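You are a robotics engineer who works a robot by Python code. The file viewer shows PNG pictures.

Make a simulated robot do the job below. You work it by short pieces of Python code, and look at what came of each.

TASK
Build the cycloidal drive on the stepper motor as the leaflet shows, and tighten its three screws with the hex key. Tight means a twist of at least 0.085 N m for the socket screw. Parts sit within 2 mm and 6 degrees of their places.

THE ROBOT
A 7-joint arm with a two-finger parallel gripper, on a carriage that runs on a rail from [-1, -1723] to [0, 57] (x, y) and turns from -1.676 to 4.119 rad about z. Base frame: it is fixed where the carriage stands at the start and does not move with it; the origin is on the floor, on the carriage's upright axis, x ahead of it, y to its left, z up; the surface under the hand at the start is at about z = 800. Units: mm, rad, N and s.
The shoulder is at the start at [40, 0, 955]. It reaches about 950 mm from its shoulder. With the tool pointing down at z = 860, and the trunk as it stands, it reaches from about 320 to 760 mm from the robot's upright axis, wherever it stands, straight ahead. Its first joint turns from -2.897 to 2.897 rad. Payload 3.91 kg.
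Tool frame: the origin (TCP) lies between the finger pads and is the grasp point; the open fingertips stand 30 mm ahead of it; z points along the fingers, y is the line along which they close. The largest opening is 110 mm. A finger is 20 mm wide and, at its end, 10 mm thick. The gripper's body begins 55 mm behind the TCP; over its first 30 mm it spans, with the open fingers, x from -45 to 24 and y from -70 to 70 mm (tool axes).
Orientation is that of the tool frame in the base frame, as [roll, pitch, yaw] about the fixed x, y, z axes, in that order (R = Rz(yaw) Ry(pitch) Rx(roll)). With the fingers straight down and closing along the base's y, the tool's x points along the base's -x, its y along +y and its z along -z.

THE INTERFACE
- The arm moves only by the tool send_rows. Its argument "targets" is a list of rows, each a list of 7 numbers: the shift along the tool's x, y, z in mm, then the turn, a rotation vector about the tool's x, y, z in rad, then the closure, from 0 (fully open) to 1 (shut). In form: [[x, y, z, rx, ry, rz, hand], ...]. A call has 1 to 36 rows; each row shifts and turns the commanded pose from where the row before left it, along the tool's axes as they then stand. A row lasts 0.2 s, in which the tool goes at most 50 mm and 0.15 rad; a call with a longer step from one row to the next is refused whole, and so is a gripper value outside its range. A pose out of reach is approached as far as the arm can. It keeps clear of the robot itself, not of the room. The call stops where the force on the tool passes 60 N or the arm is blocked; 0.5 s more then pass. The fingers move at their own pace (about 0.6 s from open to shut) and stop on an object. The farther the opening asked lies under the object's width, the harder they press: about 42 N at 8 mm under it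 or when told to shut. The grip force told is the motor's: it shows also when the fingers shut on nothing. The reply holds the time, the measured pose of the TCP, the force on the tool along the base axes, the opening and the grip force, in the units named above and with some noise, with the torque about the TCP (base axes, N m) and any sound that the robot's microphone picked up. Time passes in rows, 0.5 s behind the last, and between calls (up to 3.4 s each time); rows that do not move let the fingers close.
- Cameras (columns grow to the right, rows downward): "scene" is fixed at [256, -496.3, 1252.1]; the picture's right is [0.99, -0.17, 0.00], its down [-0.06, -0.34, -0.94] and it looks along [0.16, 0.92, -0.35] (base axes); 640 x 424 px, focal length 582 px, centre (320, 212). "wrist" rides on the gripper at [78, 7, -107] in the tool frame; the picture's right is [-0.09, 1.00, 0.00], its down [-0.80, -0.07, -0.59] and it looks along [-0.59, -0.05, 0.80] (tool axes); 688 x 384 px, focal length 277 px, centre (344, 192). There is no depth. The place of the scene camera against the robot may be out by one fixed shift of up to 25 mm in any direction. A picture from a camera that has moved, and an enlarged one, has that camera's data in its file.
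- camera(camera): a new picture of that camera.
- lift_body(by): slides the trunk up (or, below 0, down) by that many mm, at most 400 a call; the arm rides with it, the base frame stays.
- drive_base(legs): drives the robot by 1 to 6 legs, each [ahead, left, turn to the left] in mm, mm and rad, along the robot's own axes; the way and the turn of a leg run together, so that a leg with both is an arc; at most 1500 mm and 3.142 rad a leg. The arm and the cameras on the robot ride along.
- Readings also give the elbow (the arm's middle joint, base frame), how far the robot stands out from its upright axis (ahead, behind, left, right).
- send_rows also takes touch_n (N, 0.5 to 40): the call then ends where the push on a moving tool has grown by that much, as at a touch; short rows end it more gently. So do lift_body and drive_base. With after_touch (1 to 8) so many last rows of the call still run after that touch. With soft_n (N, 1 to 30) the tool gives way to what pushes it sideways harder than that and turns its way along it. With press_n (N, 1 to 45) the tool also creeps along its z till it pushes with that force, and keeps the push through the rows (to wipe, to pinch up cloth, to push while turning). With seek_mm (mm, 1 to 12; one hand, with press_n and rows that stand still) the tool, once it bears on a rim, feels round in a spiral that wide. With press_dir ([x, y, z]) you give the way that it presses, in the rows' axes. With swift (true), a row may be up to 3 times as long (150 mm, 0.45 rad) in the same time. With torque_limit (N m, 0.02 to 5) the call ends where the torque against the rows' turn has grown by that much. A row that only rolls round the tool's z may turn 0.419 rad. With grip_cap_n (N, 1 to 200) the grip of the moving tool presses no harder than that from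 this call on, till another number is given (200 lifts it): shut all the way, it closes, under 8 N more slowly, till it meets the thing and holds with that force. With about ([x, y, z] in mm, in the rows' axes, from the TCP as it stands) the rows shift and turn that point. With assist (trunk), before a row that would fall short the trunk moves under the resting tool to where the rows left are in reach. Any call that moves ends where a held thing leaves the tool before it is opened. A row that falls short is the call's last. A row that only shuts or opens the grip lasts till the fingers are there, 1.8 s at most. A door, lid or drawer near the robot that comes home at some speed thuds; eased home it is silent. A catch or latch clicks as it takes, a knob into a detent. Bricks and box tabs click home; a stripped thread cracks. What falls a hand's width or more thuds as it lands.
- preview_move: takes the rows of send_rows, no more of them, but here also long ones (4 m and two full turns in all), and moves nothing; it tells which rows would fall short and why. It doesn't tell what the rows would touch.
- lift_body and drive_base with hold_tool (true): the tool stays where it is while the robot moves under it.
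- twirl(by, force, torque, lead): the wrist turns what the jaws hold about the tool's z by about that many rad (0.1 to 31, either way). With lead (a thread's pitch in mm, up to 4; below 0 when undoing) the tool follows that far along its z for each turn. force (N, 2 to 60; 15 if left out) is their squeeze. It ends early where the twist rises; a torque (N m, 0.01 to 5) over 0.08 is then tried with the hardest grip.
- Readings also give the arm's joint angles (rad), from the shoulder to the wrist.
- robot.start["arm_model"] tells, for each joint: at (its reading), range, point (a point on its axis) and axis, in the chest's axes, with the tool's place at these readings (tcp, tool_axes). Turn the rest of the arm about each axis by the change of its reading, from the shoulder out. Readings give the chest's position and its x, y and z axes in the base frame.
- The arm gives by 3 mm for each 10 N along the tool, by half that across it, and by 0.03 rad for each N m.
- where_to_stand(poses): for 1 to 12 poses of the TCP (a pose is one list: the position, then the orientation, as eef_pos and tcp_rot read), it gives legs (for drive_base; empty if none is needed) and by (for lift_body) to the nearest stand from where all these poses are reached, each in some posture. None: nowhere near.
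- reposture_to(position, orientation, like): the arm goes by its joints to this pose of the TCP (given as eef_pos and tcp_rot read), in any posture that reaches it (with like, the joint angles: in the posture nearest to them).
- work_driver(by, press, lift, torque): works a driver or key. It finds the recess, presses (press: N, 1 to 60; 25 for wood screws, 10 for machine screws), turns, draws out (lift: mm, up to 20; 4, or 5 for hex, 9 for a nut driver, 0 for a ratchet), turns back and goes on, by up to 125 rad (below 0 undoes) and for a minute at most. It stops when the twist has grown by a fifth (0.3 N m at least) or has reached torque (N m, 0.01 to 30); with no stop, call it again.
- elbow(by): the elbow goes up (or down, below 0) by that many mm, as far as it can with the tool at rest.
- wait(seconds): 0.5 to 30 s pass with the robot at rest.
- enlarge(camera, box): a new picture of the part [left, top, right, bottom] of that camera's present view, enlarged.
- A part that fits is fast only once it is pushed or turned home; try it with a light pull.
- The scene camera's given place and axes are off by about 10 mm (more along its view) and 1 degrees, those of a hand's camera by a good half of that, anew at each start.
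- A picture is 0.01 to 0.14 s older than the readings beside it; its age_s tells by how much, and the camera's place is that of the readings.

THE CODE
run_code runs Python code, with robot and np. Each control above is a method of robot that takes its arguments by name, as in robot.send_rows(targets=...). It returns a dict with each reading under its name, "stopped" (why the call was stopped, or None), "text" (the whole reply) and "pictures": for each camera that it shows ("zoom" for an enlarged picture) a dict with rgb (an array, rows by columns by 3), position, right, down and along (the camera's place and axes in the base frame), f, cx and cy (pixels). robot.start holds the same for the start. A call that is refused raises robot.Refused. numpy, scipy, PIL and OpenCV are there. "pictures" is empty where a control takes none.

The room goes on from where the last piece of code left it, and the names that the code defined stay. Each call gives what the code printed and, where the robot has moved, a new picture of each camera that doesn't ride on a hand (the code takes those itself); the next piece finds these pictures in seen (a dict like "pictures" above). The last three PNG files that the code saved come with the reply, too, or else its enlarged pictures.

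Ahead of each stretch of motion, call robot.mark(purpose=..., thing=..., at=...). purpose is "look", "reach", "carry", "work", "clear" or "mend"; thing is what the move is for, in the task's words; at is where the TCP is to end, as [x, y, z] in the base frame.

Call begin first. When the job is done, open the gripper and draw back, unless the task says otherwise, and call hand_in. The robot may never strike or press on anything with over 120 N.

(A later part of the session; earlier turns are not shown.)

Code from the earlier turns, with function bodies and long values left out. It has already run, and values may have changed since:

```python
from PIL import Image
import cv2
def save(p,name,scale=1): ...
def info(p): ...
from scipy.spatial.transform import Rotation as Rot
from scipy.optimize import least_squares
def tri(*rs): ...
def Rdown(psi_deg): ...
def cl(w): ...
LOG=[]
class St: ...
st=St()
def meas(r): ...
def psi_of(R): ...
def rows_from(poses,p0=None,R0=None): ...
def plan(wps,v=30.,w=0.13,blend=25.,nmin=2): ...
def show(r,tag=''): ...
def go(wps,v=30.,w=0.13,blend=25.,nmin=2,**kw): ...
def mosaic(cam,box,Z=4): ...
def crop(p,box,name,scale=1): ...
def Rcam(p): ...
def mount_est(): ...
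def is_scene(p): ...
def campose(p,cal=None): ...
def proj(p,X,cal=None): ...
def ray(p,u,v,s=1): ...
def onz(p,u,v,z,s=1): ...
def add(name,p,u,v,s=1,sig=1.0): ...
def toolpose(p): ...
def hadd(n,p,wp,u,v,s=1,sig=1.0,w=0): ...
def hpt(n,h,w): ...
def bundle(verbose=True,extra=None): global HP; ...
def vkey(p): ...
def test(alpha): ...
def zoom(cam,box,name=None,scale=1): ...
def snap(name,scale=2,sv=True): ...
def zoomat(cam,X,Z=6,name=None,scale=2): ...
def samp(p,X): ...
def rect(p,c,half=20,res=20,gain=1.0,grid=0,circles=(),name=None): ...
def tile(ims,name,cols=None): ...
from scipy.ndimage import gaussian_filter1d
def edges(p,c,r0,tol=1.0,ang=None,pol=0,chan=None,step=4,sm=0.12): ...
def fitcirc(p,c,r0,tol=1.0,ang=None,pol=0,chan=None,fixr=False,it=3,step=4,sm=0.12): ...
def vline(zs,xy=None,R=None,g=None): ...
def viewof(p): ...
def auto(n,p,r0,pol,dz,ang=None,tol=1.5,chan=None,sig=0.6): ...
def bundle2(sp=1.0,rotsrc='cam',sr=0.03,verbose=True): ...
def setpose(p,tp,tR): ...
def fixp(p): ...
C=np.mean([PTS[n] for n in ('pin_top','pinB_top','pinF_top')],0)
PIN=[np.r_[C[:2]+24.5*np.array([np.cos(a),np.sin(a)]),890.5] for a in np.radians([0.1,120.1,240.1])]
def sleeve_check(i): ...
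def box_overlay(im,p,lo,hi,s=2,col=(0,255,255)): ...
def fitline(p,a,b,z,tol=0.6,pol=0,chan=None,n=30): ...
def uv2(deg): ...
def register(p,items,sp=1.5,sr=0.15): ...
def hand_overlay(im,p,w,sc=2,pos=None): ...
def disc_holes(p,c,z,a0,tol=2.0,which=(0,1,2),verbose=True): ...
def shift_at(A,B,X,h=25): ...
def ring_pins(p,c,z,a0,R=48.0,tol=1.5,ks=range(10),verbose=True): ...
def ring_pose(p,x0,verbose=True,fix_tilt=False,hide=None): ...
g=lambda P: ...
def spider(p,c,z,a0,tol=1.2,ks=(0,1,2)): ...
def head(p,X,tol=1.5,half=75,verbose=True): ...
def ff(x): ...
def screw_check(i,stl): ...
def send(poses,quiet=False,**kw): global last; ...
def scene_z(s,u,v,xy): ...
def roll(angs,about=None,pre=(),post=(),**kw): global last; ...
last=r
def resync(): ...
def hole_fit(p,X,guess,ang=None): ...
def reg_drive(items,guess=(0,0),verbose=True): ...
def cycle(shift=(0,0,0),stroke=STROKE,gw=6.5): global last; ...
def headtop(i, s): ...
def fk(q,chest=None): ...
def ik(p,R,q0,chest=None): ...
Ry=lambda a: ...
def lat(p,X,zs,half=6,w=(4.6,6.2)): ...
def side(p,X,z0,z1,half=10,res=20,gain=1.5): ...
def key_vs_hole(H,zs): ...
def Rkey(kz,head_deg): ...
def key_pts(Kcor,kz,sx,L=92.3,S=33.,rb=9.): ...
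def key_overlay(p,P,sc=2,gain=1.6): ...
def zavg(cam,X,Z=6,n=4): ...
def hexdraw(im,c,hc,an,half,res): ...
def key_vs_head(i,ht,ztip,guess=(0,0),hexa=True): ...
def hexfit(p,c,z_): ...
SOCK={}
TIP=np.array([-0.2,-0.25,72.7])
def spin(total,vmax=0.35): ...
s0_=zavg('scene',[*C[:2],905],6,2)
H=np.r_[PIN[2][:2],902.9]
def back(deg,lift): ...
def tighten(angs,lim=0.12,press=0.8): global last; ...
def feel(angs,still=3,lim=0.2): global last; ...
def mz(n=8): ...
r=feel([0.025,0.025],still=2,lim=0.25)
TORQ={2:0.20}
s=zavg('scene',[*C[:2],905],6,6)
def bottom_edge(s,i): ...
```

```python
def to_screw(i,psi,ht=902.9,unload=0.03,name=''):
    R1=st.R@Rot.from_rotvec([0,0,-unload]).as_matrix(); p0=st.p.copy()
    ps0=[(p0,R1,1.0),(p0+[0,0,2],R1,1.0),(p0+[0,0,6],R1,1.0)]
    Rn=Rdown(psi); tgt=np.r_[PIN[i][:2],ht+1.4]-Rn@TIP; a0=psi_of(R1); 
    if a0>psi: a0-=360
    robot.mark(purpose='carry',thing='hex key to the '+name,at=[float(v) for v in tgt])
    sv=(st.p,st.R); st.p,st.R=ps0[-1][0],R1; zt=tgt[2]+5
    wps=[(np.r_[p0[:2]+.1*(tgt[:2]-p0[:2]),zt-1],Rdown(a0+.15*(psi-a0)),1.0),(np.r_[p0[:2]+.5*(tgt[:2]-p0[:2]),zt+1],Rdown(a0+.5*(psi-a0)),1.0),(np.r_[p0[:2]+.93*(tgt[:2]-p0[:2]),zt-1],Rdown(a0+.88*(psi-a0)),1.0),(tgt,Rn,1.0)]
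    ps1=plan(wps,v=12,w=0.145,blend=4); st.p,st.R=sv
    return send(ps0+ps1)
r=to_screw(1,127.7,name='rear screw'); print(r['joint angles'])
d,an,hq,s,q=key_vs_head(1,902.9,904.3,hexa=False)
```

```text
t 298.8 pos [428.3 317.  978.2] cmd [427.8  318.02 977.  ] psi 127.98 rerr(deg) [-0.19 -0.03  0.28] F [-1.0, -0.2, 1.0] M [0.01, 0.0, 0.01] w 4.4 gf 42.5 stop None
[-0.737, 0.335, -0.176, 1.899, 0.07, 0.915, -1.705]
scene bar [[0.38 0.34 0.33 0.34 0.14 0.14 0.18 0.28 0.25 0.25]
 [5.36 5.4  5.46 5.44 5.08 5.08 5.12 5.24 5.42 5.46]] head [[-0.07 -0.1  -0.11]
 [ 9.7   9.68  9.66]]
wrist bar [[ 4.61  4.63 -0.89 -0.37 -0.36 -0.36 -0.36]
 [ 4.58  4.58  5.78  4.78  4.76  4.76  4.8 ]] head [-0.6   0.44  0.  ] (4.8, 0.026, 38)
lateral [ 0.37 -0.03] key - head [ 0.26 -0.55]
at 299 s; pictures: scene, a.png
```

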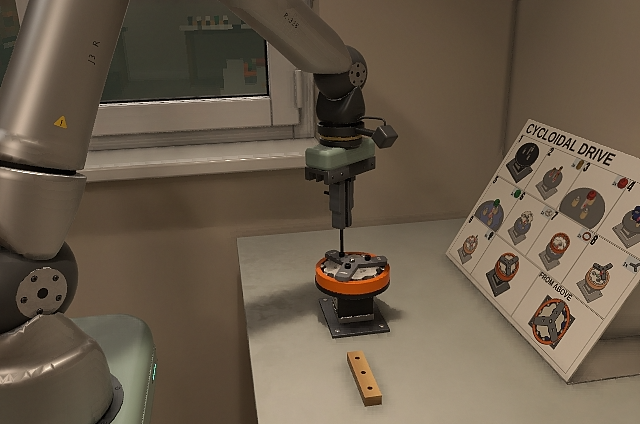

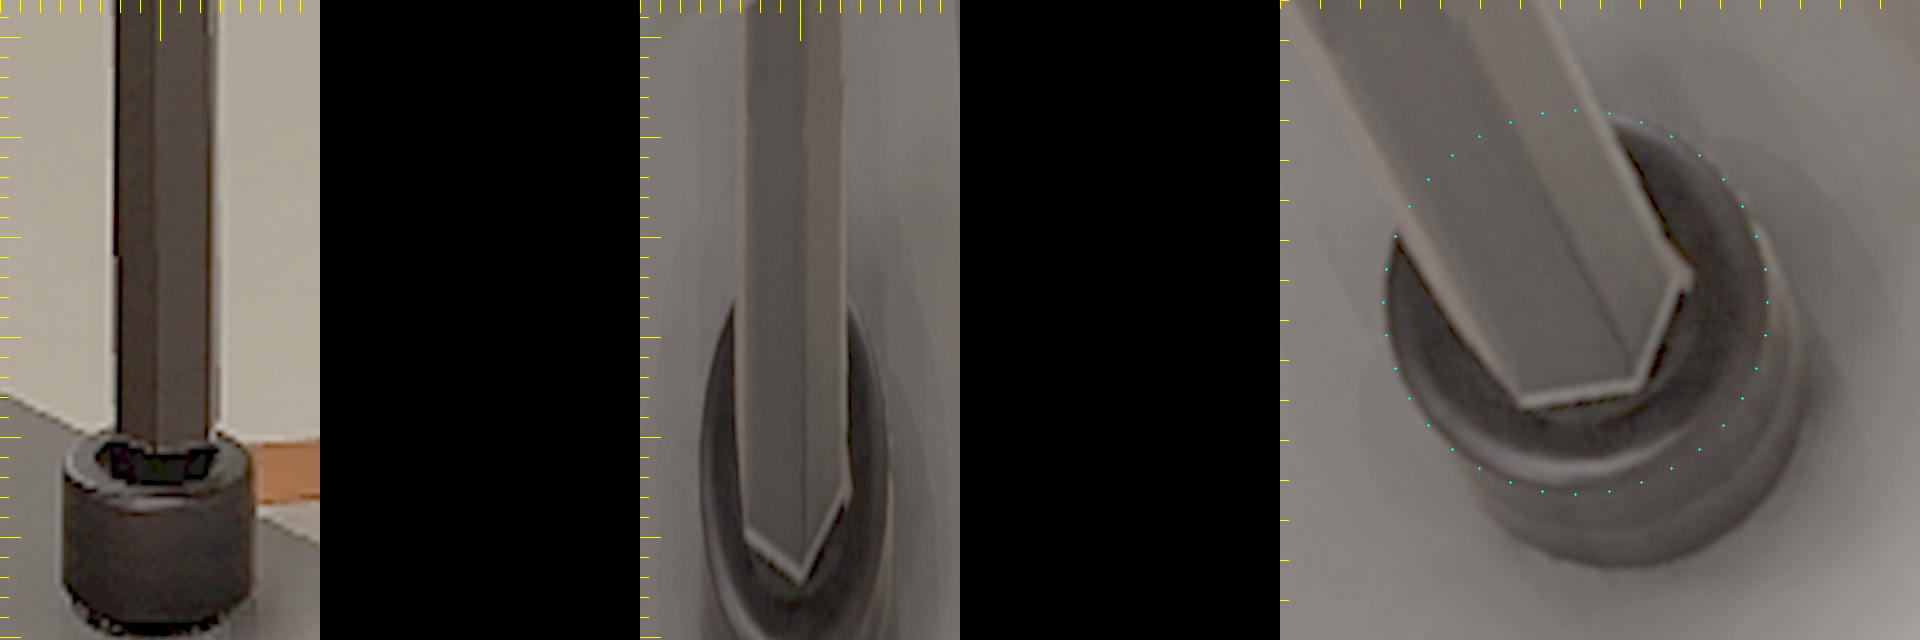

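```python
z0=st.p[2]
robot.mark(purpose='work',thing='rear screw',at=[float(st.p[0]),float(st.p[1]),971.])
r=send(vline([z0-a for a in (0.5,1.2,2.0,2.9,3.8,4.7,5.5,6.2,6.9,7.6,8.3)],xy=st.p[:2]-0.8*d),touch_n=5)
print(z0-st.p[2], r['stopped'])
d,an,hq,s,q=key_vs_head(1,902.9,904.2,hexa=False)
```

```text
t 301.5 pos [427.6 318.3 972.7] cmd [427.6  318.46 972.7 ] psi 127.92 rerr(deg) [-0.11 -0.04  0.22] F [0.7, 0.1, 0.1] M [0.02, -0.05, 0.01] w 4.4 gf 42.2 stop stopped in row 11: the force on the tool changed by as much as was asked; the commanded pose now lies on the row's line, as far along as the tool got
4.2999999999999545 stopped in row 11: the force on the tool changed by as much as was asked; the commanded pose now lies on the row's line, as far along as the tool got
scene bar [[-0.12 -0.11 -0.1  -0.1  -0.13 -0.14 -0.35 -0.28 -0.2  -0.23]
 [ 5.28  5.26  5.28  5.32  5.42  5.44  4.98  5.12  5.24  5.42]] head [[-0.09 -0.11 -0.11]
 [ 9.66  9.66  9.66]]
wrist bar [[-2.19  4.67 -0.98 -0.67 -0.29 -0.26 -0.21]
 [ 5.26  4.58  6.08  5.5   4.74  4.72  4.78]] head [-0.8   0.68  0.  ] (4.8, 0.011, 36)
lateral [-0.02  0.11] key - head [0.02 0.2 ]
at 301 s; pictures: scene, a.png
```

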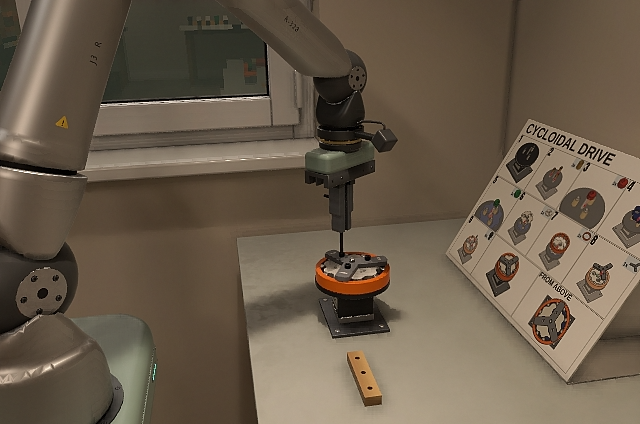

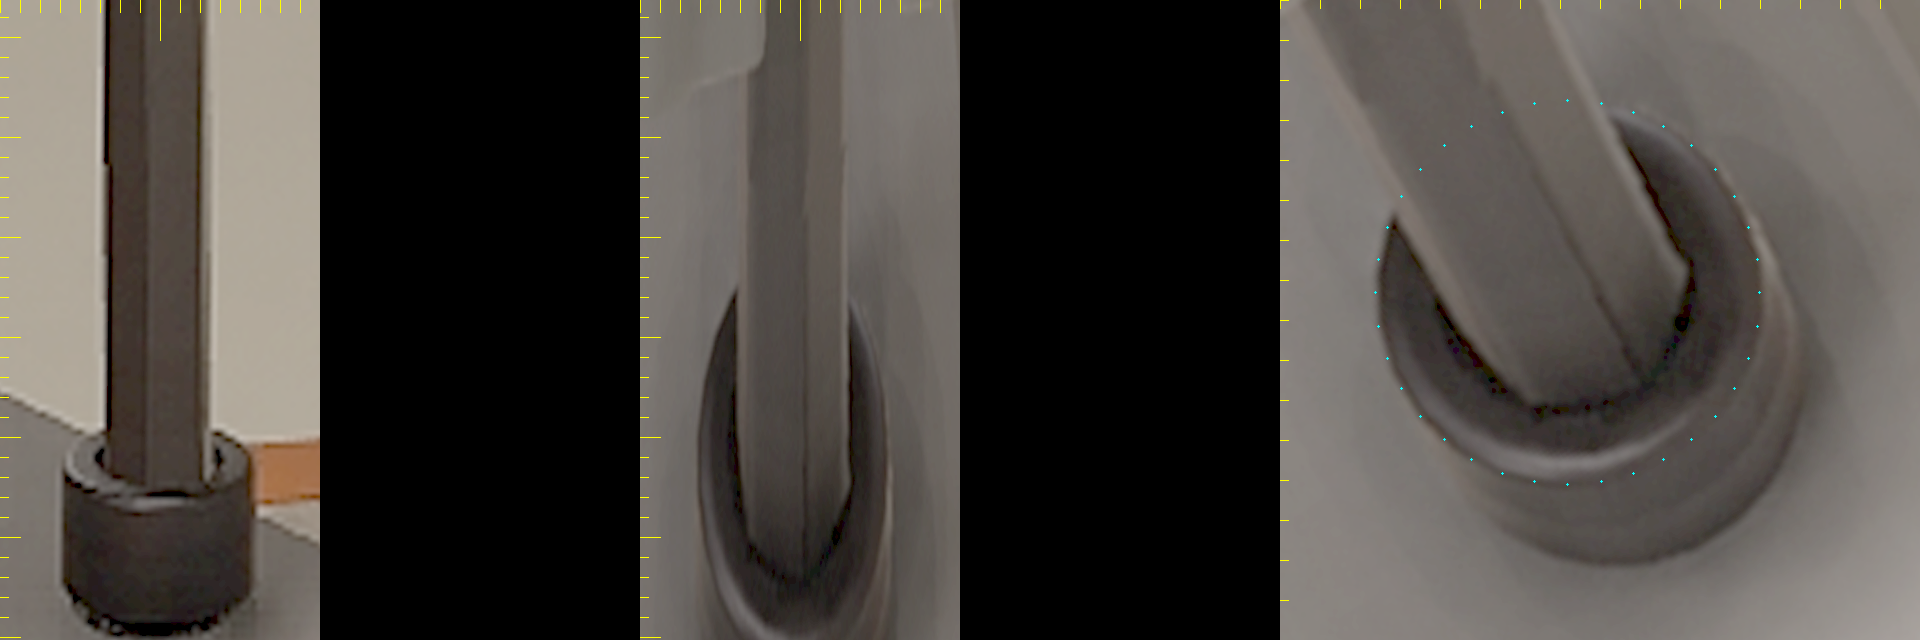

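```python
st.p[2]=971.5
s1_0=zavg('scene',[*C[:2],905],6,3)
r=roll(spin(np.radians(240)),pre=[[0,0,0.9,0,0,0,1.0]],torque_limit=0.15)
if not r['stopped']:
    r=back(242,6.0)
    z0=st.p[2]; ze=r['eef_pos'][2]
    r=send(vline([z0-a for a in (0.6,1.5,2.6,3.8,4.9,5.7,6.4,7.1,7.8)]),touch_n=5)
    print('down',ze-r['eef_pos'][2],r['joint angles']); st.p[2]=z0-(ze-r['eef_pos'][2])
s=zavg('scene',[*C[:2],905],6,3); q=zavg('wrist',[*PIN[1][:2],910],6,2)
tile([side(s1_0,np.r_[PIN[1][:2],900],891,908,half=8,res=30,gain=2.2),side(s,np.r_[PIN[1][:2],900],891,908,half=8,res=30,gain=2.2),rect(q,np.r_[PIN[1][:2],901.8],8,30,2.4)],'a.png',cols=3)
```

```text
t 304.8 pos [427.2 318.1 972.3] cmd [427.6  318.46 970.6 ] psi -112.28 rerr(deg) [ 0.01 -0.29  0.02] F [-1.0, 1.2, -0.1] M [0.07, 0.09, 0.01] w 4.4 gf 42.3 stop None
 t 308.3 pos [427.5 316.1 977.2] cmd [427.6  318.46 976.6 ] psi 129.98 rerr(deg) [ 0.24 -0.29  0.28] F [0.9, -0.4, -0.1] M [0.0, 0.02, 0.04] w 4.4 gf 42.0 stop None
 t 310.9 pos [427.6 317.4 973.5] cmd [427.6  318.46 973.5 ] psi 129.87 rerr(deg) [ 0.12 -0.32  0.17] F [0.5, 0.2, 0.0] M [-0.02, -0.01, -0.03] w 4.4 gf 42.6 stop stopped in row 9: the force on the tool changed by as much as was asked; the commanded pose now lies on the row's line, as far along as the tool got
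down 3.7000000000000455 [-0.728, 0.34, -0.164, 1.911, 0.07, 0.89, -1.737]
at 311 s; pictures: scene, a.png
```

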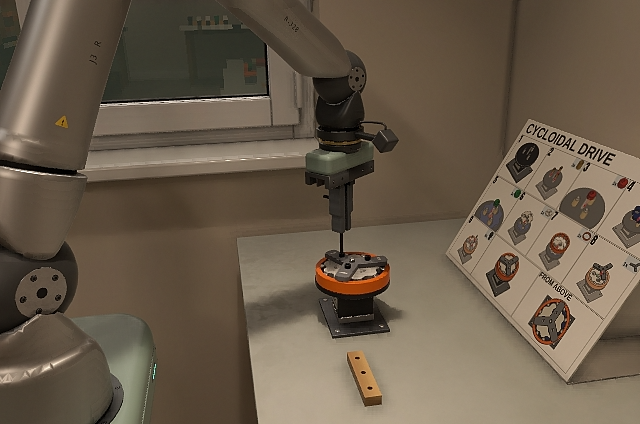

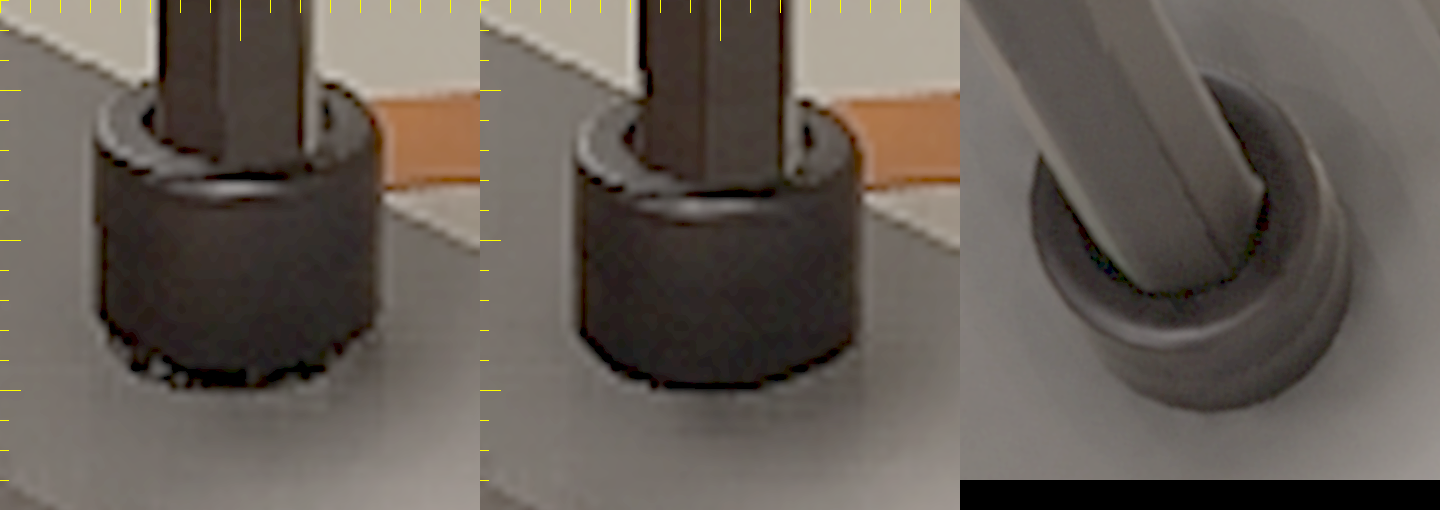

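```python
st.p[2]=971.2
r=tighten([0.15,0.3,0.35,0.35,0.3,0.2,0.14]+[0.08]*28,lim=0.12,press=0.9)
if r['stopped']:
    st.p[2]+=0.4
    r=feel([0.025,0.025],still=2,lim=0.25)
s=zavg('scene',[*C[:2],905],6,3)
tile([side(s1_0,np.r_[PIN[1][:2],900],891,908,half=8,res=30,gain=2.2),side(s,np.r_[PIN[1][:2],900],891,908,half=8,res=30,gain=2.2)],'a.png',cols=2)
```

```text
turned deg 185.3681584566114
 t 316.8 pos [427.6 317.5 973. ] cmd [427.6  318.46 970.3 ] psi -55.67 rerr(deg) [-0.11 -0.25  0.  ] F [0.9, 1.5, 0.5] M [-0.03, -0.01, 0.02] w 4.4 gf 42.0 stop stopped in row 27: the torque grew by the amount asked; the commanded pose is now the measured one
['chest axes: [[1.0, 0.0, 0.0], [0.0, 1.0, 0.0], [0.0, 0.0, 1.0]]', 'stops so far: 1, the hardest at 67 N', 'stopped in row 27: the torque grew by the amount asked; the commanded pose is now the measured one'] [-1.255, 0.457, -0.829, 1.911, 0.41, 0.948, 1.203]
turned 2.41
 t 318.0 pos [427.6 317.7 973. ] cmd [427.6  318.46 970.7 ] psi -58.07 rerr(deg) [-0.04 -0.27  0.46] F [0.5, -0.1, -0.2] M [-0.04, -0.03, 0.11] w 4.4 gf 42.0 stop None
at 318 s; pictures: scene, a.png
```

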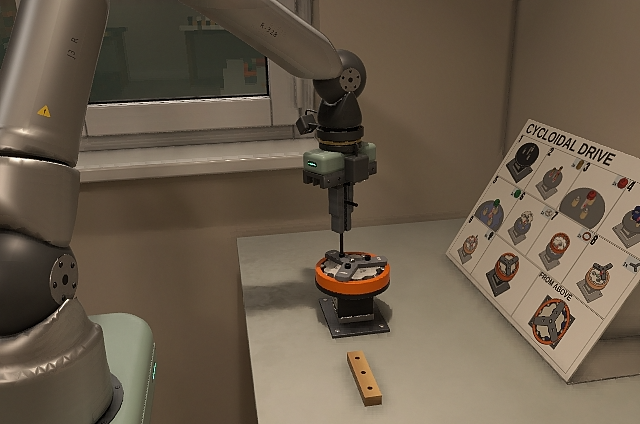

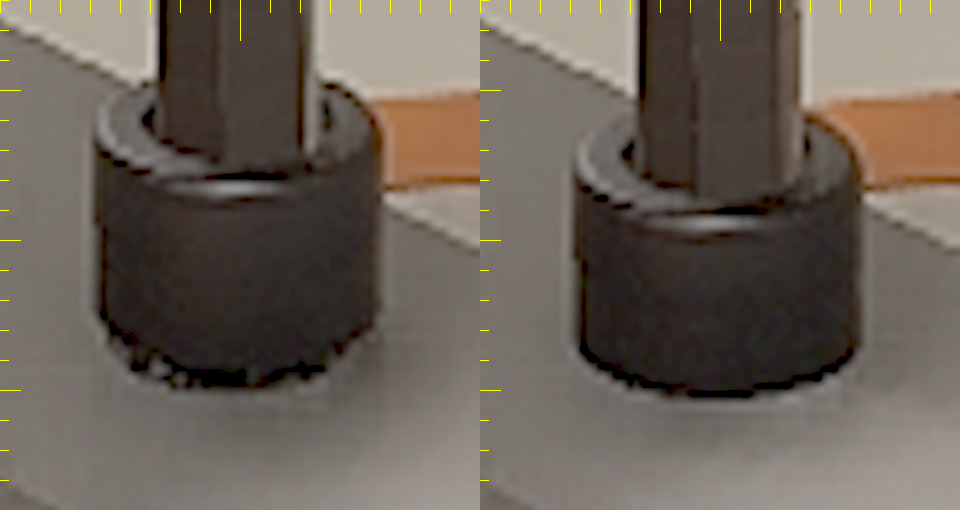

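```python
r=feel([0.022],still=2,lim=0.25); print(r['text'][-300:])
```

```text
turned 1.38
 t 318.7 pos [427.5 317.8 973. ] cmd [427.6  318.46 970.7 ] psi -59.45 rerr(deg) [-0.23 -0.17  0.34] F [0.3, 0.1, 0.5] M [0.0, 0.01, 0.12] w 4.4 gf 42.0 stop None
t the tool's z of: [2.269, -4.712]
trunk travel left (down, up): [-473.0, 117.0]
robot x, y, heading: [2.1, 57.4, 0.002]
stands out: [488.0, 209.0, 357.0, 1991.0]
chest position: [-0.2, 58.5, 1027.8]
chest axes: [[1.0, 0.0, 0.0], [0.0, 1.0, 0.0], [0.0, 0.0, 1.0]]
stops so far: 1, the hardest at 67 N
at 319 s; pictures: scene
```

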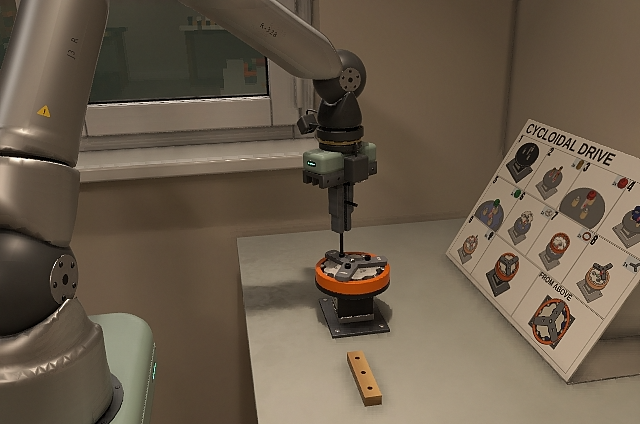

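```python
r=feel([0.025,0.025],still=2,lim=0.12); print(r['text'][-200:])
```

```text
turned 2.81
 t 320.0 pos [427.5 317.6 973. ] cmd [427.6  318.46 970.7 ] psi -62.26 rerr(deg) [ 0.04 -0.21  0.4 ] F [0.6, 1.3, 0.5] M [-0.01, 0.04, 0.14] w 4.4 gf 41.6 stop None
: [2.1, 57.4, 0.002]
stands out: [488.0, 209.0, 358.0, 1991.0]
chest position: [-0.2, 58.6, 1027.8]
chest axes: [[1.0, 0.0, 0.0], [0.0, 1.0, 0.0], [0.0, 0.0, 1.0]]
stops so far: 1, the hardest at 67 N
at 320 s; pictures: scene
```

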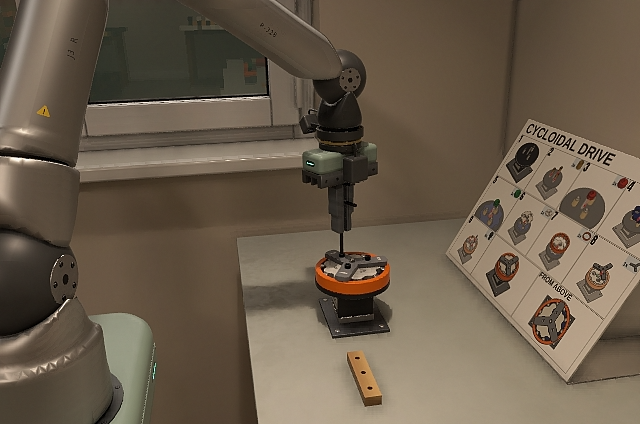

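```python
r=feel([0.035,0.035],still=2,lim=0.12); TORQ[1]=r['moment'][2]
if TORQ[1]>0.12 and not r['stopped']:
    r=to_screw(0,158.7,name='last screw',unload=0.025); print(r['joint angles'])
    d,an,hq,s,q=key_vs_head(0,902.9,904.3,hexa=False)
```

```text
turned 4.01
 t 321.3 pos [427.5 317.7 973. ] cmd [427.6  318.46 970.7 ] psi -66.27 rerr(deg) [-0.13 -0.28  0.4 ] F [0.5, 0.9, -0.3] M [-0.03, 0.02, 0.16] w 4.4 gf 42.5 stop None
 t 328.2 pos [464.2 295.2 978. ] cmd [464.76 296.87 977.  ] psi 158.97 rerr(deg) [-0.11 -0.02  0.27] F [-0.9, 0.0, -1.0] M [-0.02, -0.02, 0.02] w 4.4 gf 41.5 stop None
[-0.562, 0.379, -0.063, 1.833, 0.026, 0.93, -2.285]
scene bar [[0.43 0.43 0.42 0.42 0.4  0.35 0.35 0.33 0.29 0.25]
 [5.5  5.58 5.56 5.56 5.56 5.62 5.58 5.58 5.54 5.54]] head [[-0.   -0.01 -0.02]
 [ 9.68  9.62  9.64]]
wrist bar [[-1.11 -0.92 -0.33  0.07 -0.28 -0.28 -0.28]
 [ 6.18  5.92  4.74  5.5   4.84  4.88  4.84]] head [-0.59  0.52  0.  ] (4.8, 0.013, 34)
lateral [ 0.39 -0.42] key - head [ 0.23 -0.63]
at 328 s; pictures: scene, a.png
```

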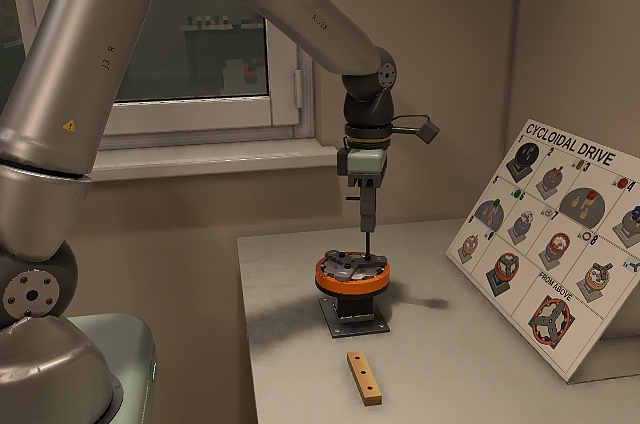

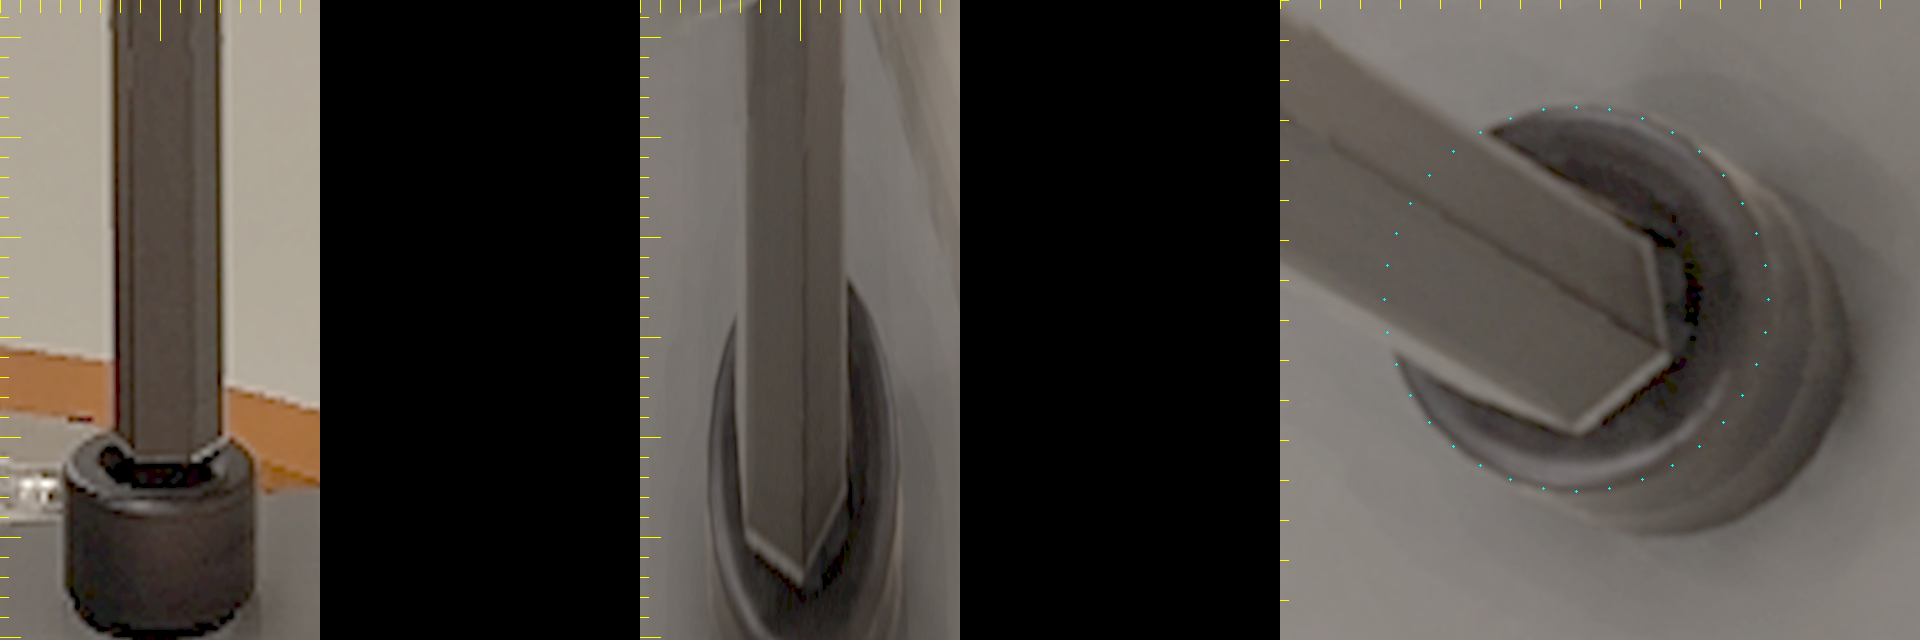

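```python
z0=st.p[2]; ze=last['eef_pos'][2]
robot.mark(purpose='work',thing='last screw',at=[float(st.p[0]),float(st.p[1]),971.])
r=send(vline([z0-a for a in (0.5,1.2,2.0,2.9,3.8,4.7,5.5,6.2,6.9,7.6,8.3)],xy=st.p[:2]-0.8*d),touch_n=5)
print('down',ze-r['eef_pos'][2], r['stopped'])
d,an,hq,s,q=key_vs_head(0,902.9,904.2,hexa=False)
```

```text
t 330.7 pos [464.5 297.4 972.3] cmd [464.58 297.38 972.3 ] psi 158.86 rerr(deg) [-0.11 -0.02  0.16] F [0.0, -1.4, -0.1] M [0.01, -0.01, 0.02] w 4.4 gf 42.2 stop stopped in row 10: the force on the tool changed by as much as was asked; the commanded pose now lies on the row's line, as far along as the tool got
down 5.7000000000000455 stopped in row 10: the force on the tool changed by as much as was asked; the commanded pose now lies on the row's line, as far along as the tool got
scene bar [[ 0.05  0.03  0.02  0.02 -0.   -0.01 -0.02 -0.06 -0.08 -0.12]
 [ 5.66  5.7   5.68  5.68  5.68  5.66  5.68  5.64  5.64  5.64]] head [[-0.01 -0.01 -0.01]
 [ 9.66  9.62  9.66]]
wrist bar [[-1.85 -1.64 -0.56  0.01  0.06  0.06  0.12]
 [ 5.18  4.84  5.88  4.78  4.8   4.8   4.88]] head [-0.71  0.37  0.  ] (4.8, 0.011, 36)
lateral [0.01 0.06] key - head [0.02 0.06]
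at 331 s; pictures: scene, a.png
```

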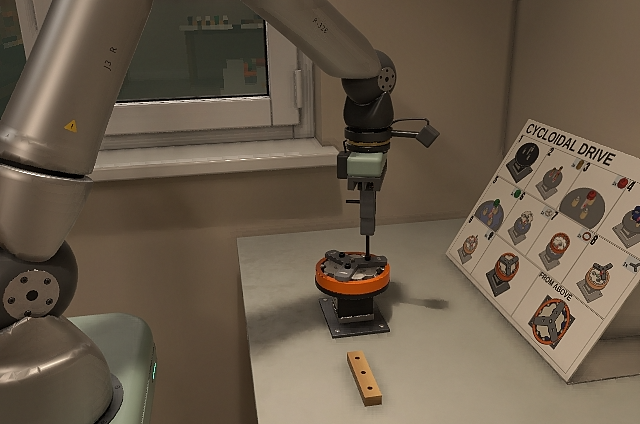

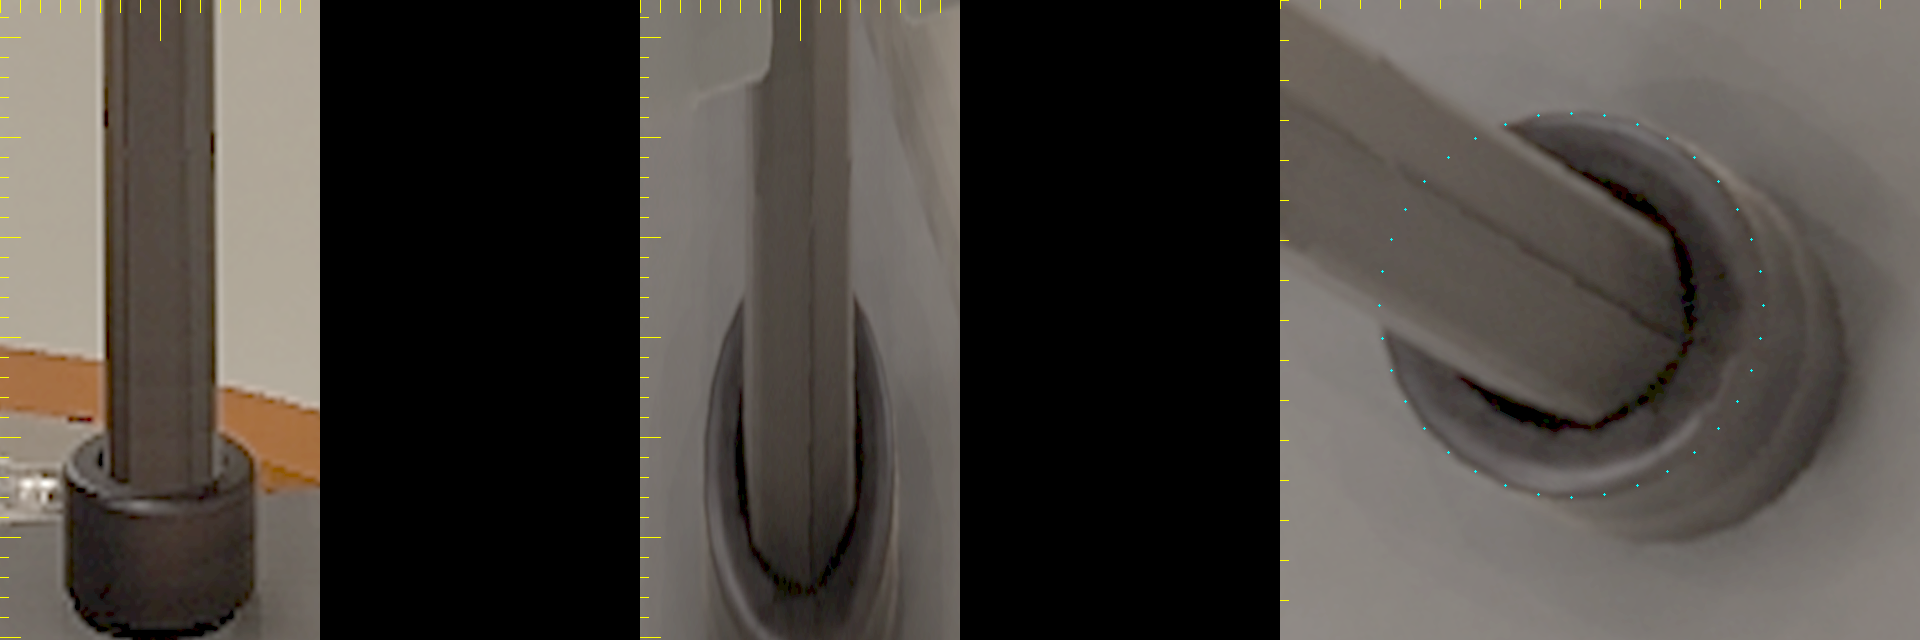

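```python
st.p[2]=971.3
s0_0=zavg('scene',[*C[:2],905],6,3)
r=roll(spin(np.radians(240)),pre=[[0,0,0.9,0,0,0,1.0]],torque_limit=0.15)
if not r['stopped']:
    r=back(242,6.0)
    z0=st.p[2]; ze=r['eef_pos'][2]
    r=send(vline([z0-a for a in (0.6,1.5,2.6,3.8,4.9,5.7,6.4,7.1,7.8)]),touch_n=5)
    print('down',ze-r['eef_pos'][2],r['joint angles'])
s=zavg('scene',[*C[:2],905],6,3); q=zavg('wrist',[*PIN[0][:2],910],6,2)
tile([side(s0_0,np.r_[PIN[0][:2],900],891,908,half=8,res=30,gain=2.2),side(s,np.r_[PIN[0][:2],900],891,908,half=8,res=30,gain=2.2),rect(q,np.r_[PIN[0][:2],901.8],8,30,2.4)],'a.png',cols=3)
```

```text
t 334.0 pos [463.5 295.9 972. ] cmd [464.58 297.38 970.4 ] psi -81.22 rerr(deg) [-0.22 -0.07  0.08] F [0.1, -1.5, -0.3] M [-0.04, 0.03, 0.0] w 4.4 gf 42.5 stop None
 t 337.6 pos [463.9 297.9 977.2] cmd [464.58 297.38 976.4 ] psi 160.98 rerr(deg) [ 0.03 -0.19  0.28] F [-0.3, 0.5, 0.2] M [-0.01, -0.02, 0.01] w 4.4 gf 42.2 stop None
 t 339.9 pos [464.4 296.3 972.2] cmd [464.58 297.38 972.2 ] psi 160.86 rerr(deg) [ 0.05 -0.14  0.16] F [0.3, 0.2, 0.0] M [0.03, 0.03, 0.03] w 4.4 gf 41.9 stop stopped in row 9: the force on the tool changed by as much as was asked; the commanded pose now lies on the row's line, as far along as the tool got
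down 5.0 [-0.56, 0.386, -0.058, 1.84, 0.026, 0.916, -2.318]
at 340 s; pictures: scene, a.png
```

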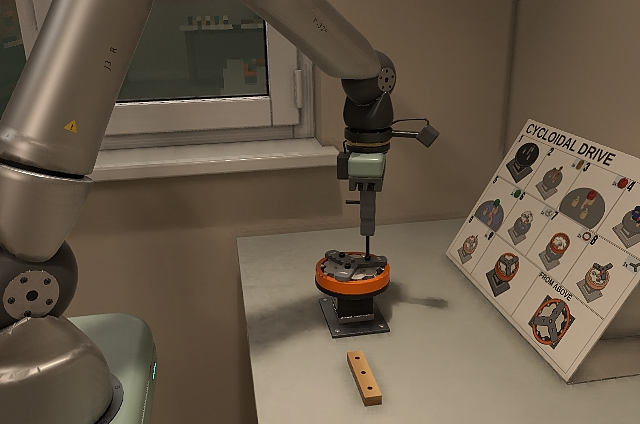

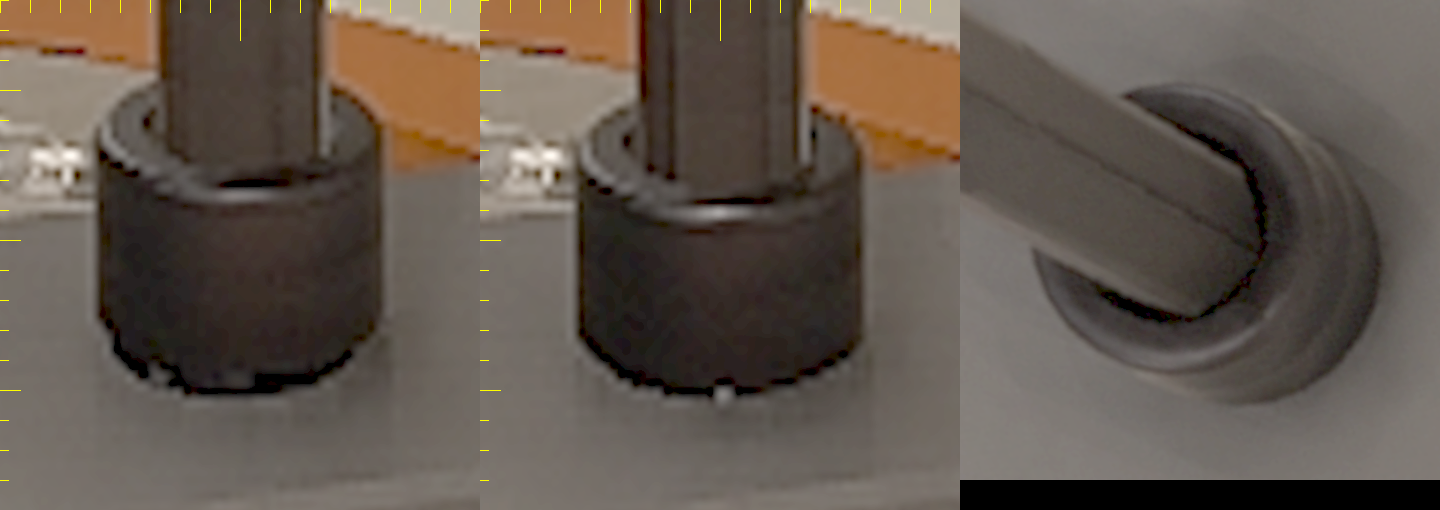

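```python
st.p[2]=970.9
r=tighten([0.15,0.3,0.35,0.35,0.35,0.3,0.2,0.14]+[0.09]*27,lim=0.12,press=0.9)
if r['stopped']:
    st.p[2]+=0.4
    r=feel([0.04,0.05,0.05,0.04],still=2,lim=0.26); TORQ[0]=r['moment'][2]
s=zavg('scene',[*C[:2],905],6,3)
tile([side(s0_0,np.r_[PIN[0][:2],900],891,908,half=8,res=30,gain=2.2),side(s,np.r_[PIN[0][:2],900],891,908,half=8,res=30,gain=2.2)],'a.png',cols=2)
for L in LOG[-30:]:
    for line in L['text'].split('\n'):
        if 'sound' in line or 'crack' in line or 'heard' in line: print(L['time'],line)
```

```text
turned deg 179.92804268629106
 t 344.7 pos [464.3 296.  971.7] cmd [464.58 297.38 970.  ] psi -19.23 rerr(deg) [ 0.08 -0.21  0.  ] F [-0.5, 0.7, -0.2] M [-0.01, 0.02, 0.03] w 4.4 gf 42.0 stop stopped in row 21: the torque grew by the amount asked; the commanded pose is now the measured one
['chest axes: [[1.0, 0.0, 0.0], [0.0, 1.0, 0.0], [0.0, 0.0, 1.0]]', 'stops so far: 1, the hardest at 67 N', 'stopped in row 21: the torque grew by the amount asked; the commanded pose is now the measured one'] [-1.072, 0.473, -0.712, 1.841, 0.372, 0.96, 0.532]
turned 10.14
 t 346.8 pos [463.9 295.9 971.7] cmd [464.58 297.38 970.4 ] psi -29.37 rerr(deg) [ 0.06 -0.43  0.17] F [-0.3, 0.1, -0.7] M [-0.06, 0.0, 0.2] w 4.4 gf 42.2 stop None
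at 347 s; pictures: scene, a.png
```

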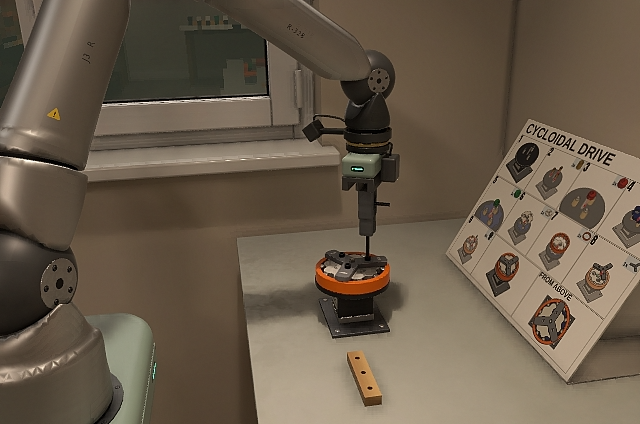

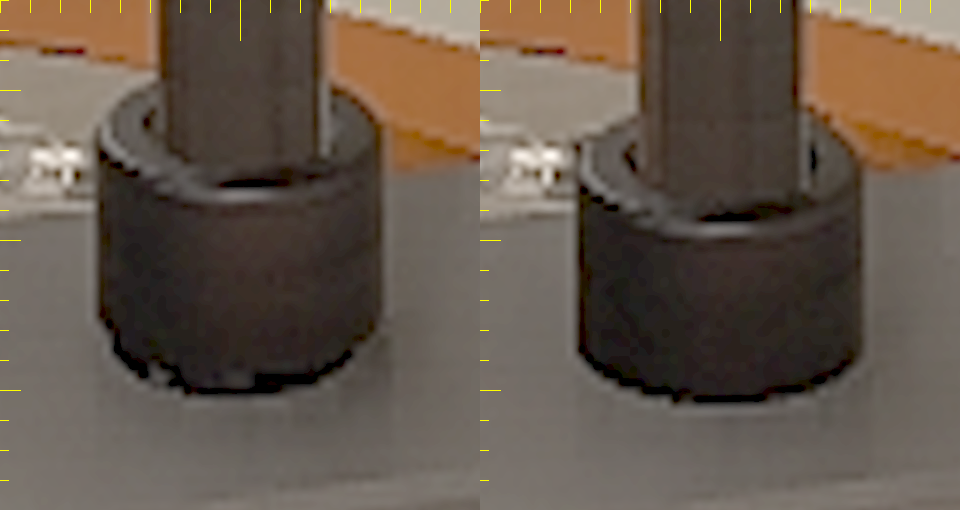

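```python
sN=zavg('scene',[*C[:2],905],6,6)
def sub_shift(A,B,X,hw=22,hh=12):
    u=proj(A,X); ua=np.round(u).astype(int); out=[]
    a=A['rgb'].astype(np.float32).mean(2); b=B['rgb'].astype(np.float32).mean(2)
    hp=lambda im: cv2.GaussianBlur(np.log(im+5),(0,0),0.8)-cv2.GaussianBlur(np.log(im+5),(0,0),4)
    a=hp(a); b=hp(b); yy,xx=np.mgrid[ua[1]-hh:ua[1]+hh,ua[0]-hw:ua[0]+hw].astype(np.float32)
    from scipy.ndimage import map_coordinates
    T=map_coordinates(a,[yy,xx],order=3)
    f=lambda x:(x[2]*map_coordinates(b,[yy+x[1],xx+x[0]],order=3)-T).ravel()
    sol=least_squares(f,[0.01,0.01,1],diff_step=None,x_scale=1,jac='3-point') if False else least_squares(lambda x:f([x[0]-1,x[1]-1,x[2]]),[1,1,1],diff_step=1e-2)
    return np.round((sol.x[:2]-1)/3.85,3)
TX=[np.r_[C[:2]+44*uv2(a),895.6] for a in (0,120,240)]
for nm,B in (('after front',s1_0),('after rear',s0_0),('after last',sN)):
    print(nm,[sub_shift(s0_,B,X) for X in TX])
im=sN['rgb'].copy()
for X in TX:
    u=np.round(proj(sN,X)).astype(int); cv2.rectangle(im,(u[0]-22,u[1]-12),(u[0]+22,u[1]+12),(0,255,0),1)
Image.fromarray(im).resize((1280,848)).save('a.png')
```

```text
after front [array([0.05, 0.01]), array([0.04, 0.01]), array([0.07, 0.06])]
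after rear [array([0.05, 0.02]), array([0.05, 0.06]), array([0.06, 0.07])]
after last [array([0.06, 0.05]), array([0.05, 0.05]), array([0.05, 0.06])]
at 347 s; pictures: a.png
```

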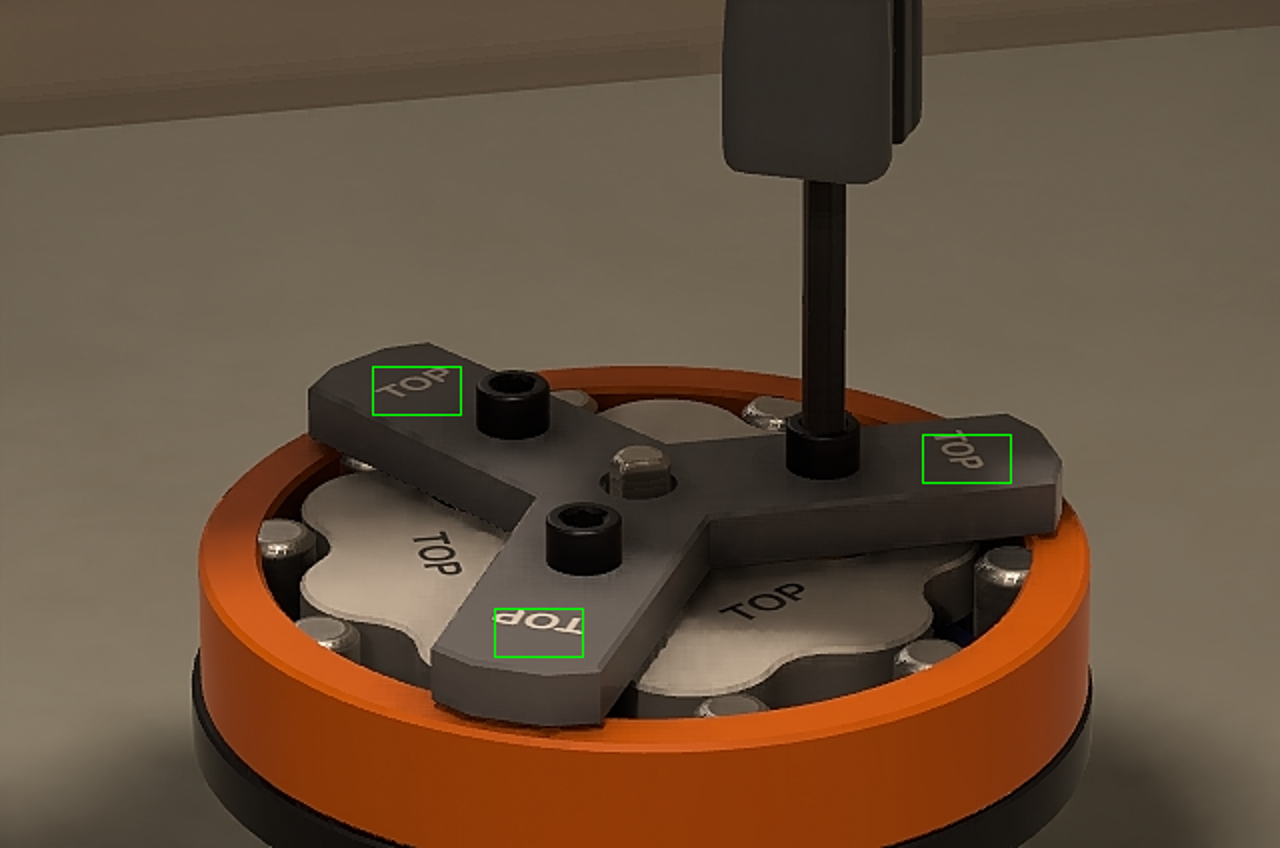

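```python
np.set_printoptions(precision=3)
for nm,A,B in (('front->last',s1_0,sN),('rear->last',s0_0,sN)):
    print(nm,[sub_shift(A,B,X+[0,0,1]) for X in TX])
np.set_printoptions(precision=2)
ims=[]
for i in (2,1):
    X=np.r_[PIN[i][:2],901.2]; qq=zavg('wrist',X,6,5); o,_=campose(qq); a_=np.degrees(np.arctan2(*(X-o)[1::-1]))
    h=fitcirc(qq,X,4.8,1.5,(a_-100,a_+100),1,fixr=True); f=hexfit(qq,h[0][:2],901.15); print(i,h[0]-X,f); SOCK[i]=f[1]
    ims.append(hexdraw(rect(qq,X,8,30,2.6,grid=1,circles=[(*h[0][:2],4.8)]),X,f[0],f[1],8,30))
tile(ims,'a.png')
```

```text
front->last [array([0.003, 0.044]), array([0.008, 0.038]), array([-0.021,  0.004])]
rear->last [array([0.006, 0.025]), array([ 0.007, -0.01 ]), array([-0.015, -0.005])]
2 [0.37 0.45 0.  ] (array([428.42, 276.27]), np.float64(21.63085917097642), (np.float64(1.969592571258545), np.float64(2.4491920094852215)))
1 [0.54 0.41 0.  ] (array([428.46, 318.77]), np.float64(3.172117355303608), (np.float64(4.428709506988525), np.float64(2.565079089847716)))
at 347 s; pictures: a.png
```

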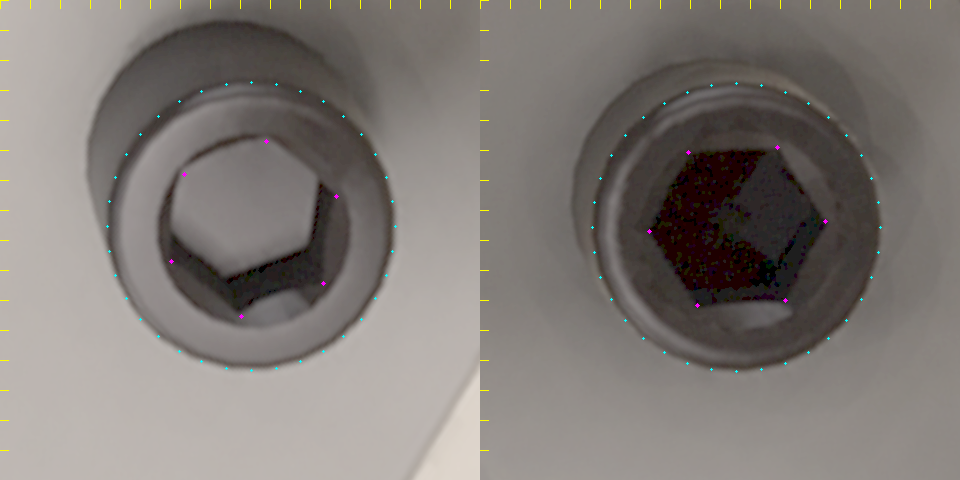

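```python
r=to_screw(2,21.6,ht=901.65,name='front screw',unload=0.04); print(r['joint angles'])
d,an,hq,s,q=key_vs_head(2,901.65,903.1,hexa=False)
```

```text
t 349.5 pos [427.1 274.2 977.2] cmd [427.68 276.06 975.75] psi 21.75 rerr(deg) [ 0.04 -0.35  0.15] F [-1.0, 0.9, 0.0] M [0.01, -0.01, 0.04] w 4.4 gf 42.9 stop None
[-0.99, 0.323, -0.564, 1.981, 0.216, 0.892, -0.065]
scene bar [[0.33 0.34 2.18 0.81 0.18 0.19 0.2  0.18 0.17 0.12]
 [5.42 5.4  4.6  6.18 5.   4.98 4.96 5.12 5.18 5.08]] head [[-0.13 -0.13 -0.14]
 [ 9.62  9.62  9.64]]
wrist bar [[ 4.67 -0.04 -0.94 -0.28 -0.29 -0.26 -0.27]
 [ 4.58  5.28  6.04  4.76  4.78  4.76  4.78]] head [-0.14  1.12  0.  ] (4.8, 0.012, 44)
lateral [0.33 0.86] key - head [ 0.14 -0.85]
at 349 s; pictures: scene, a.png
```

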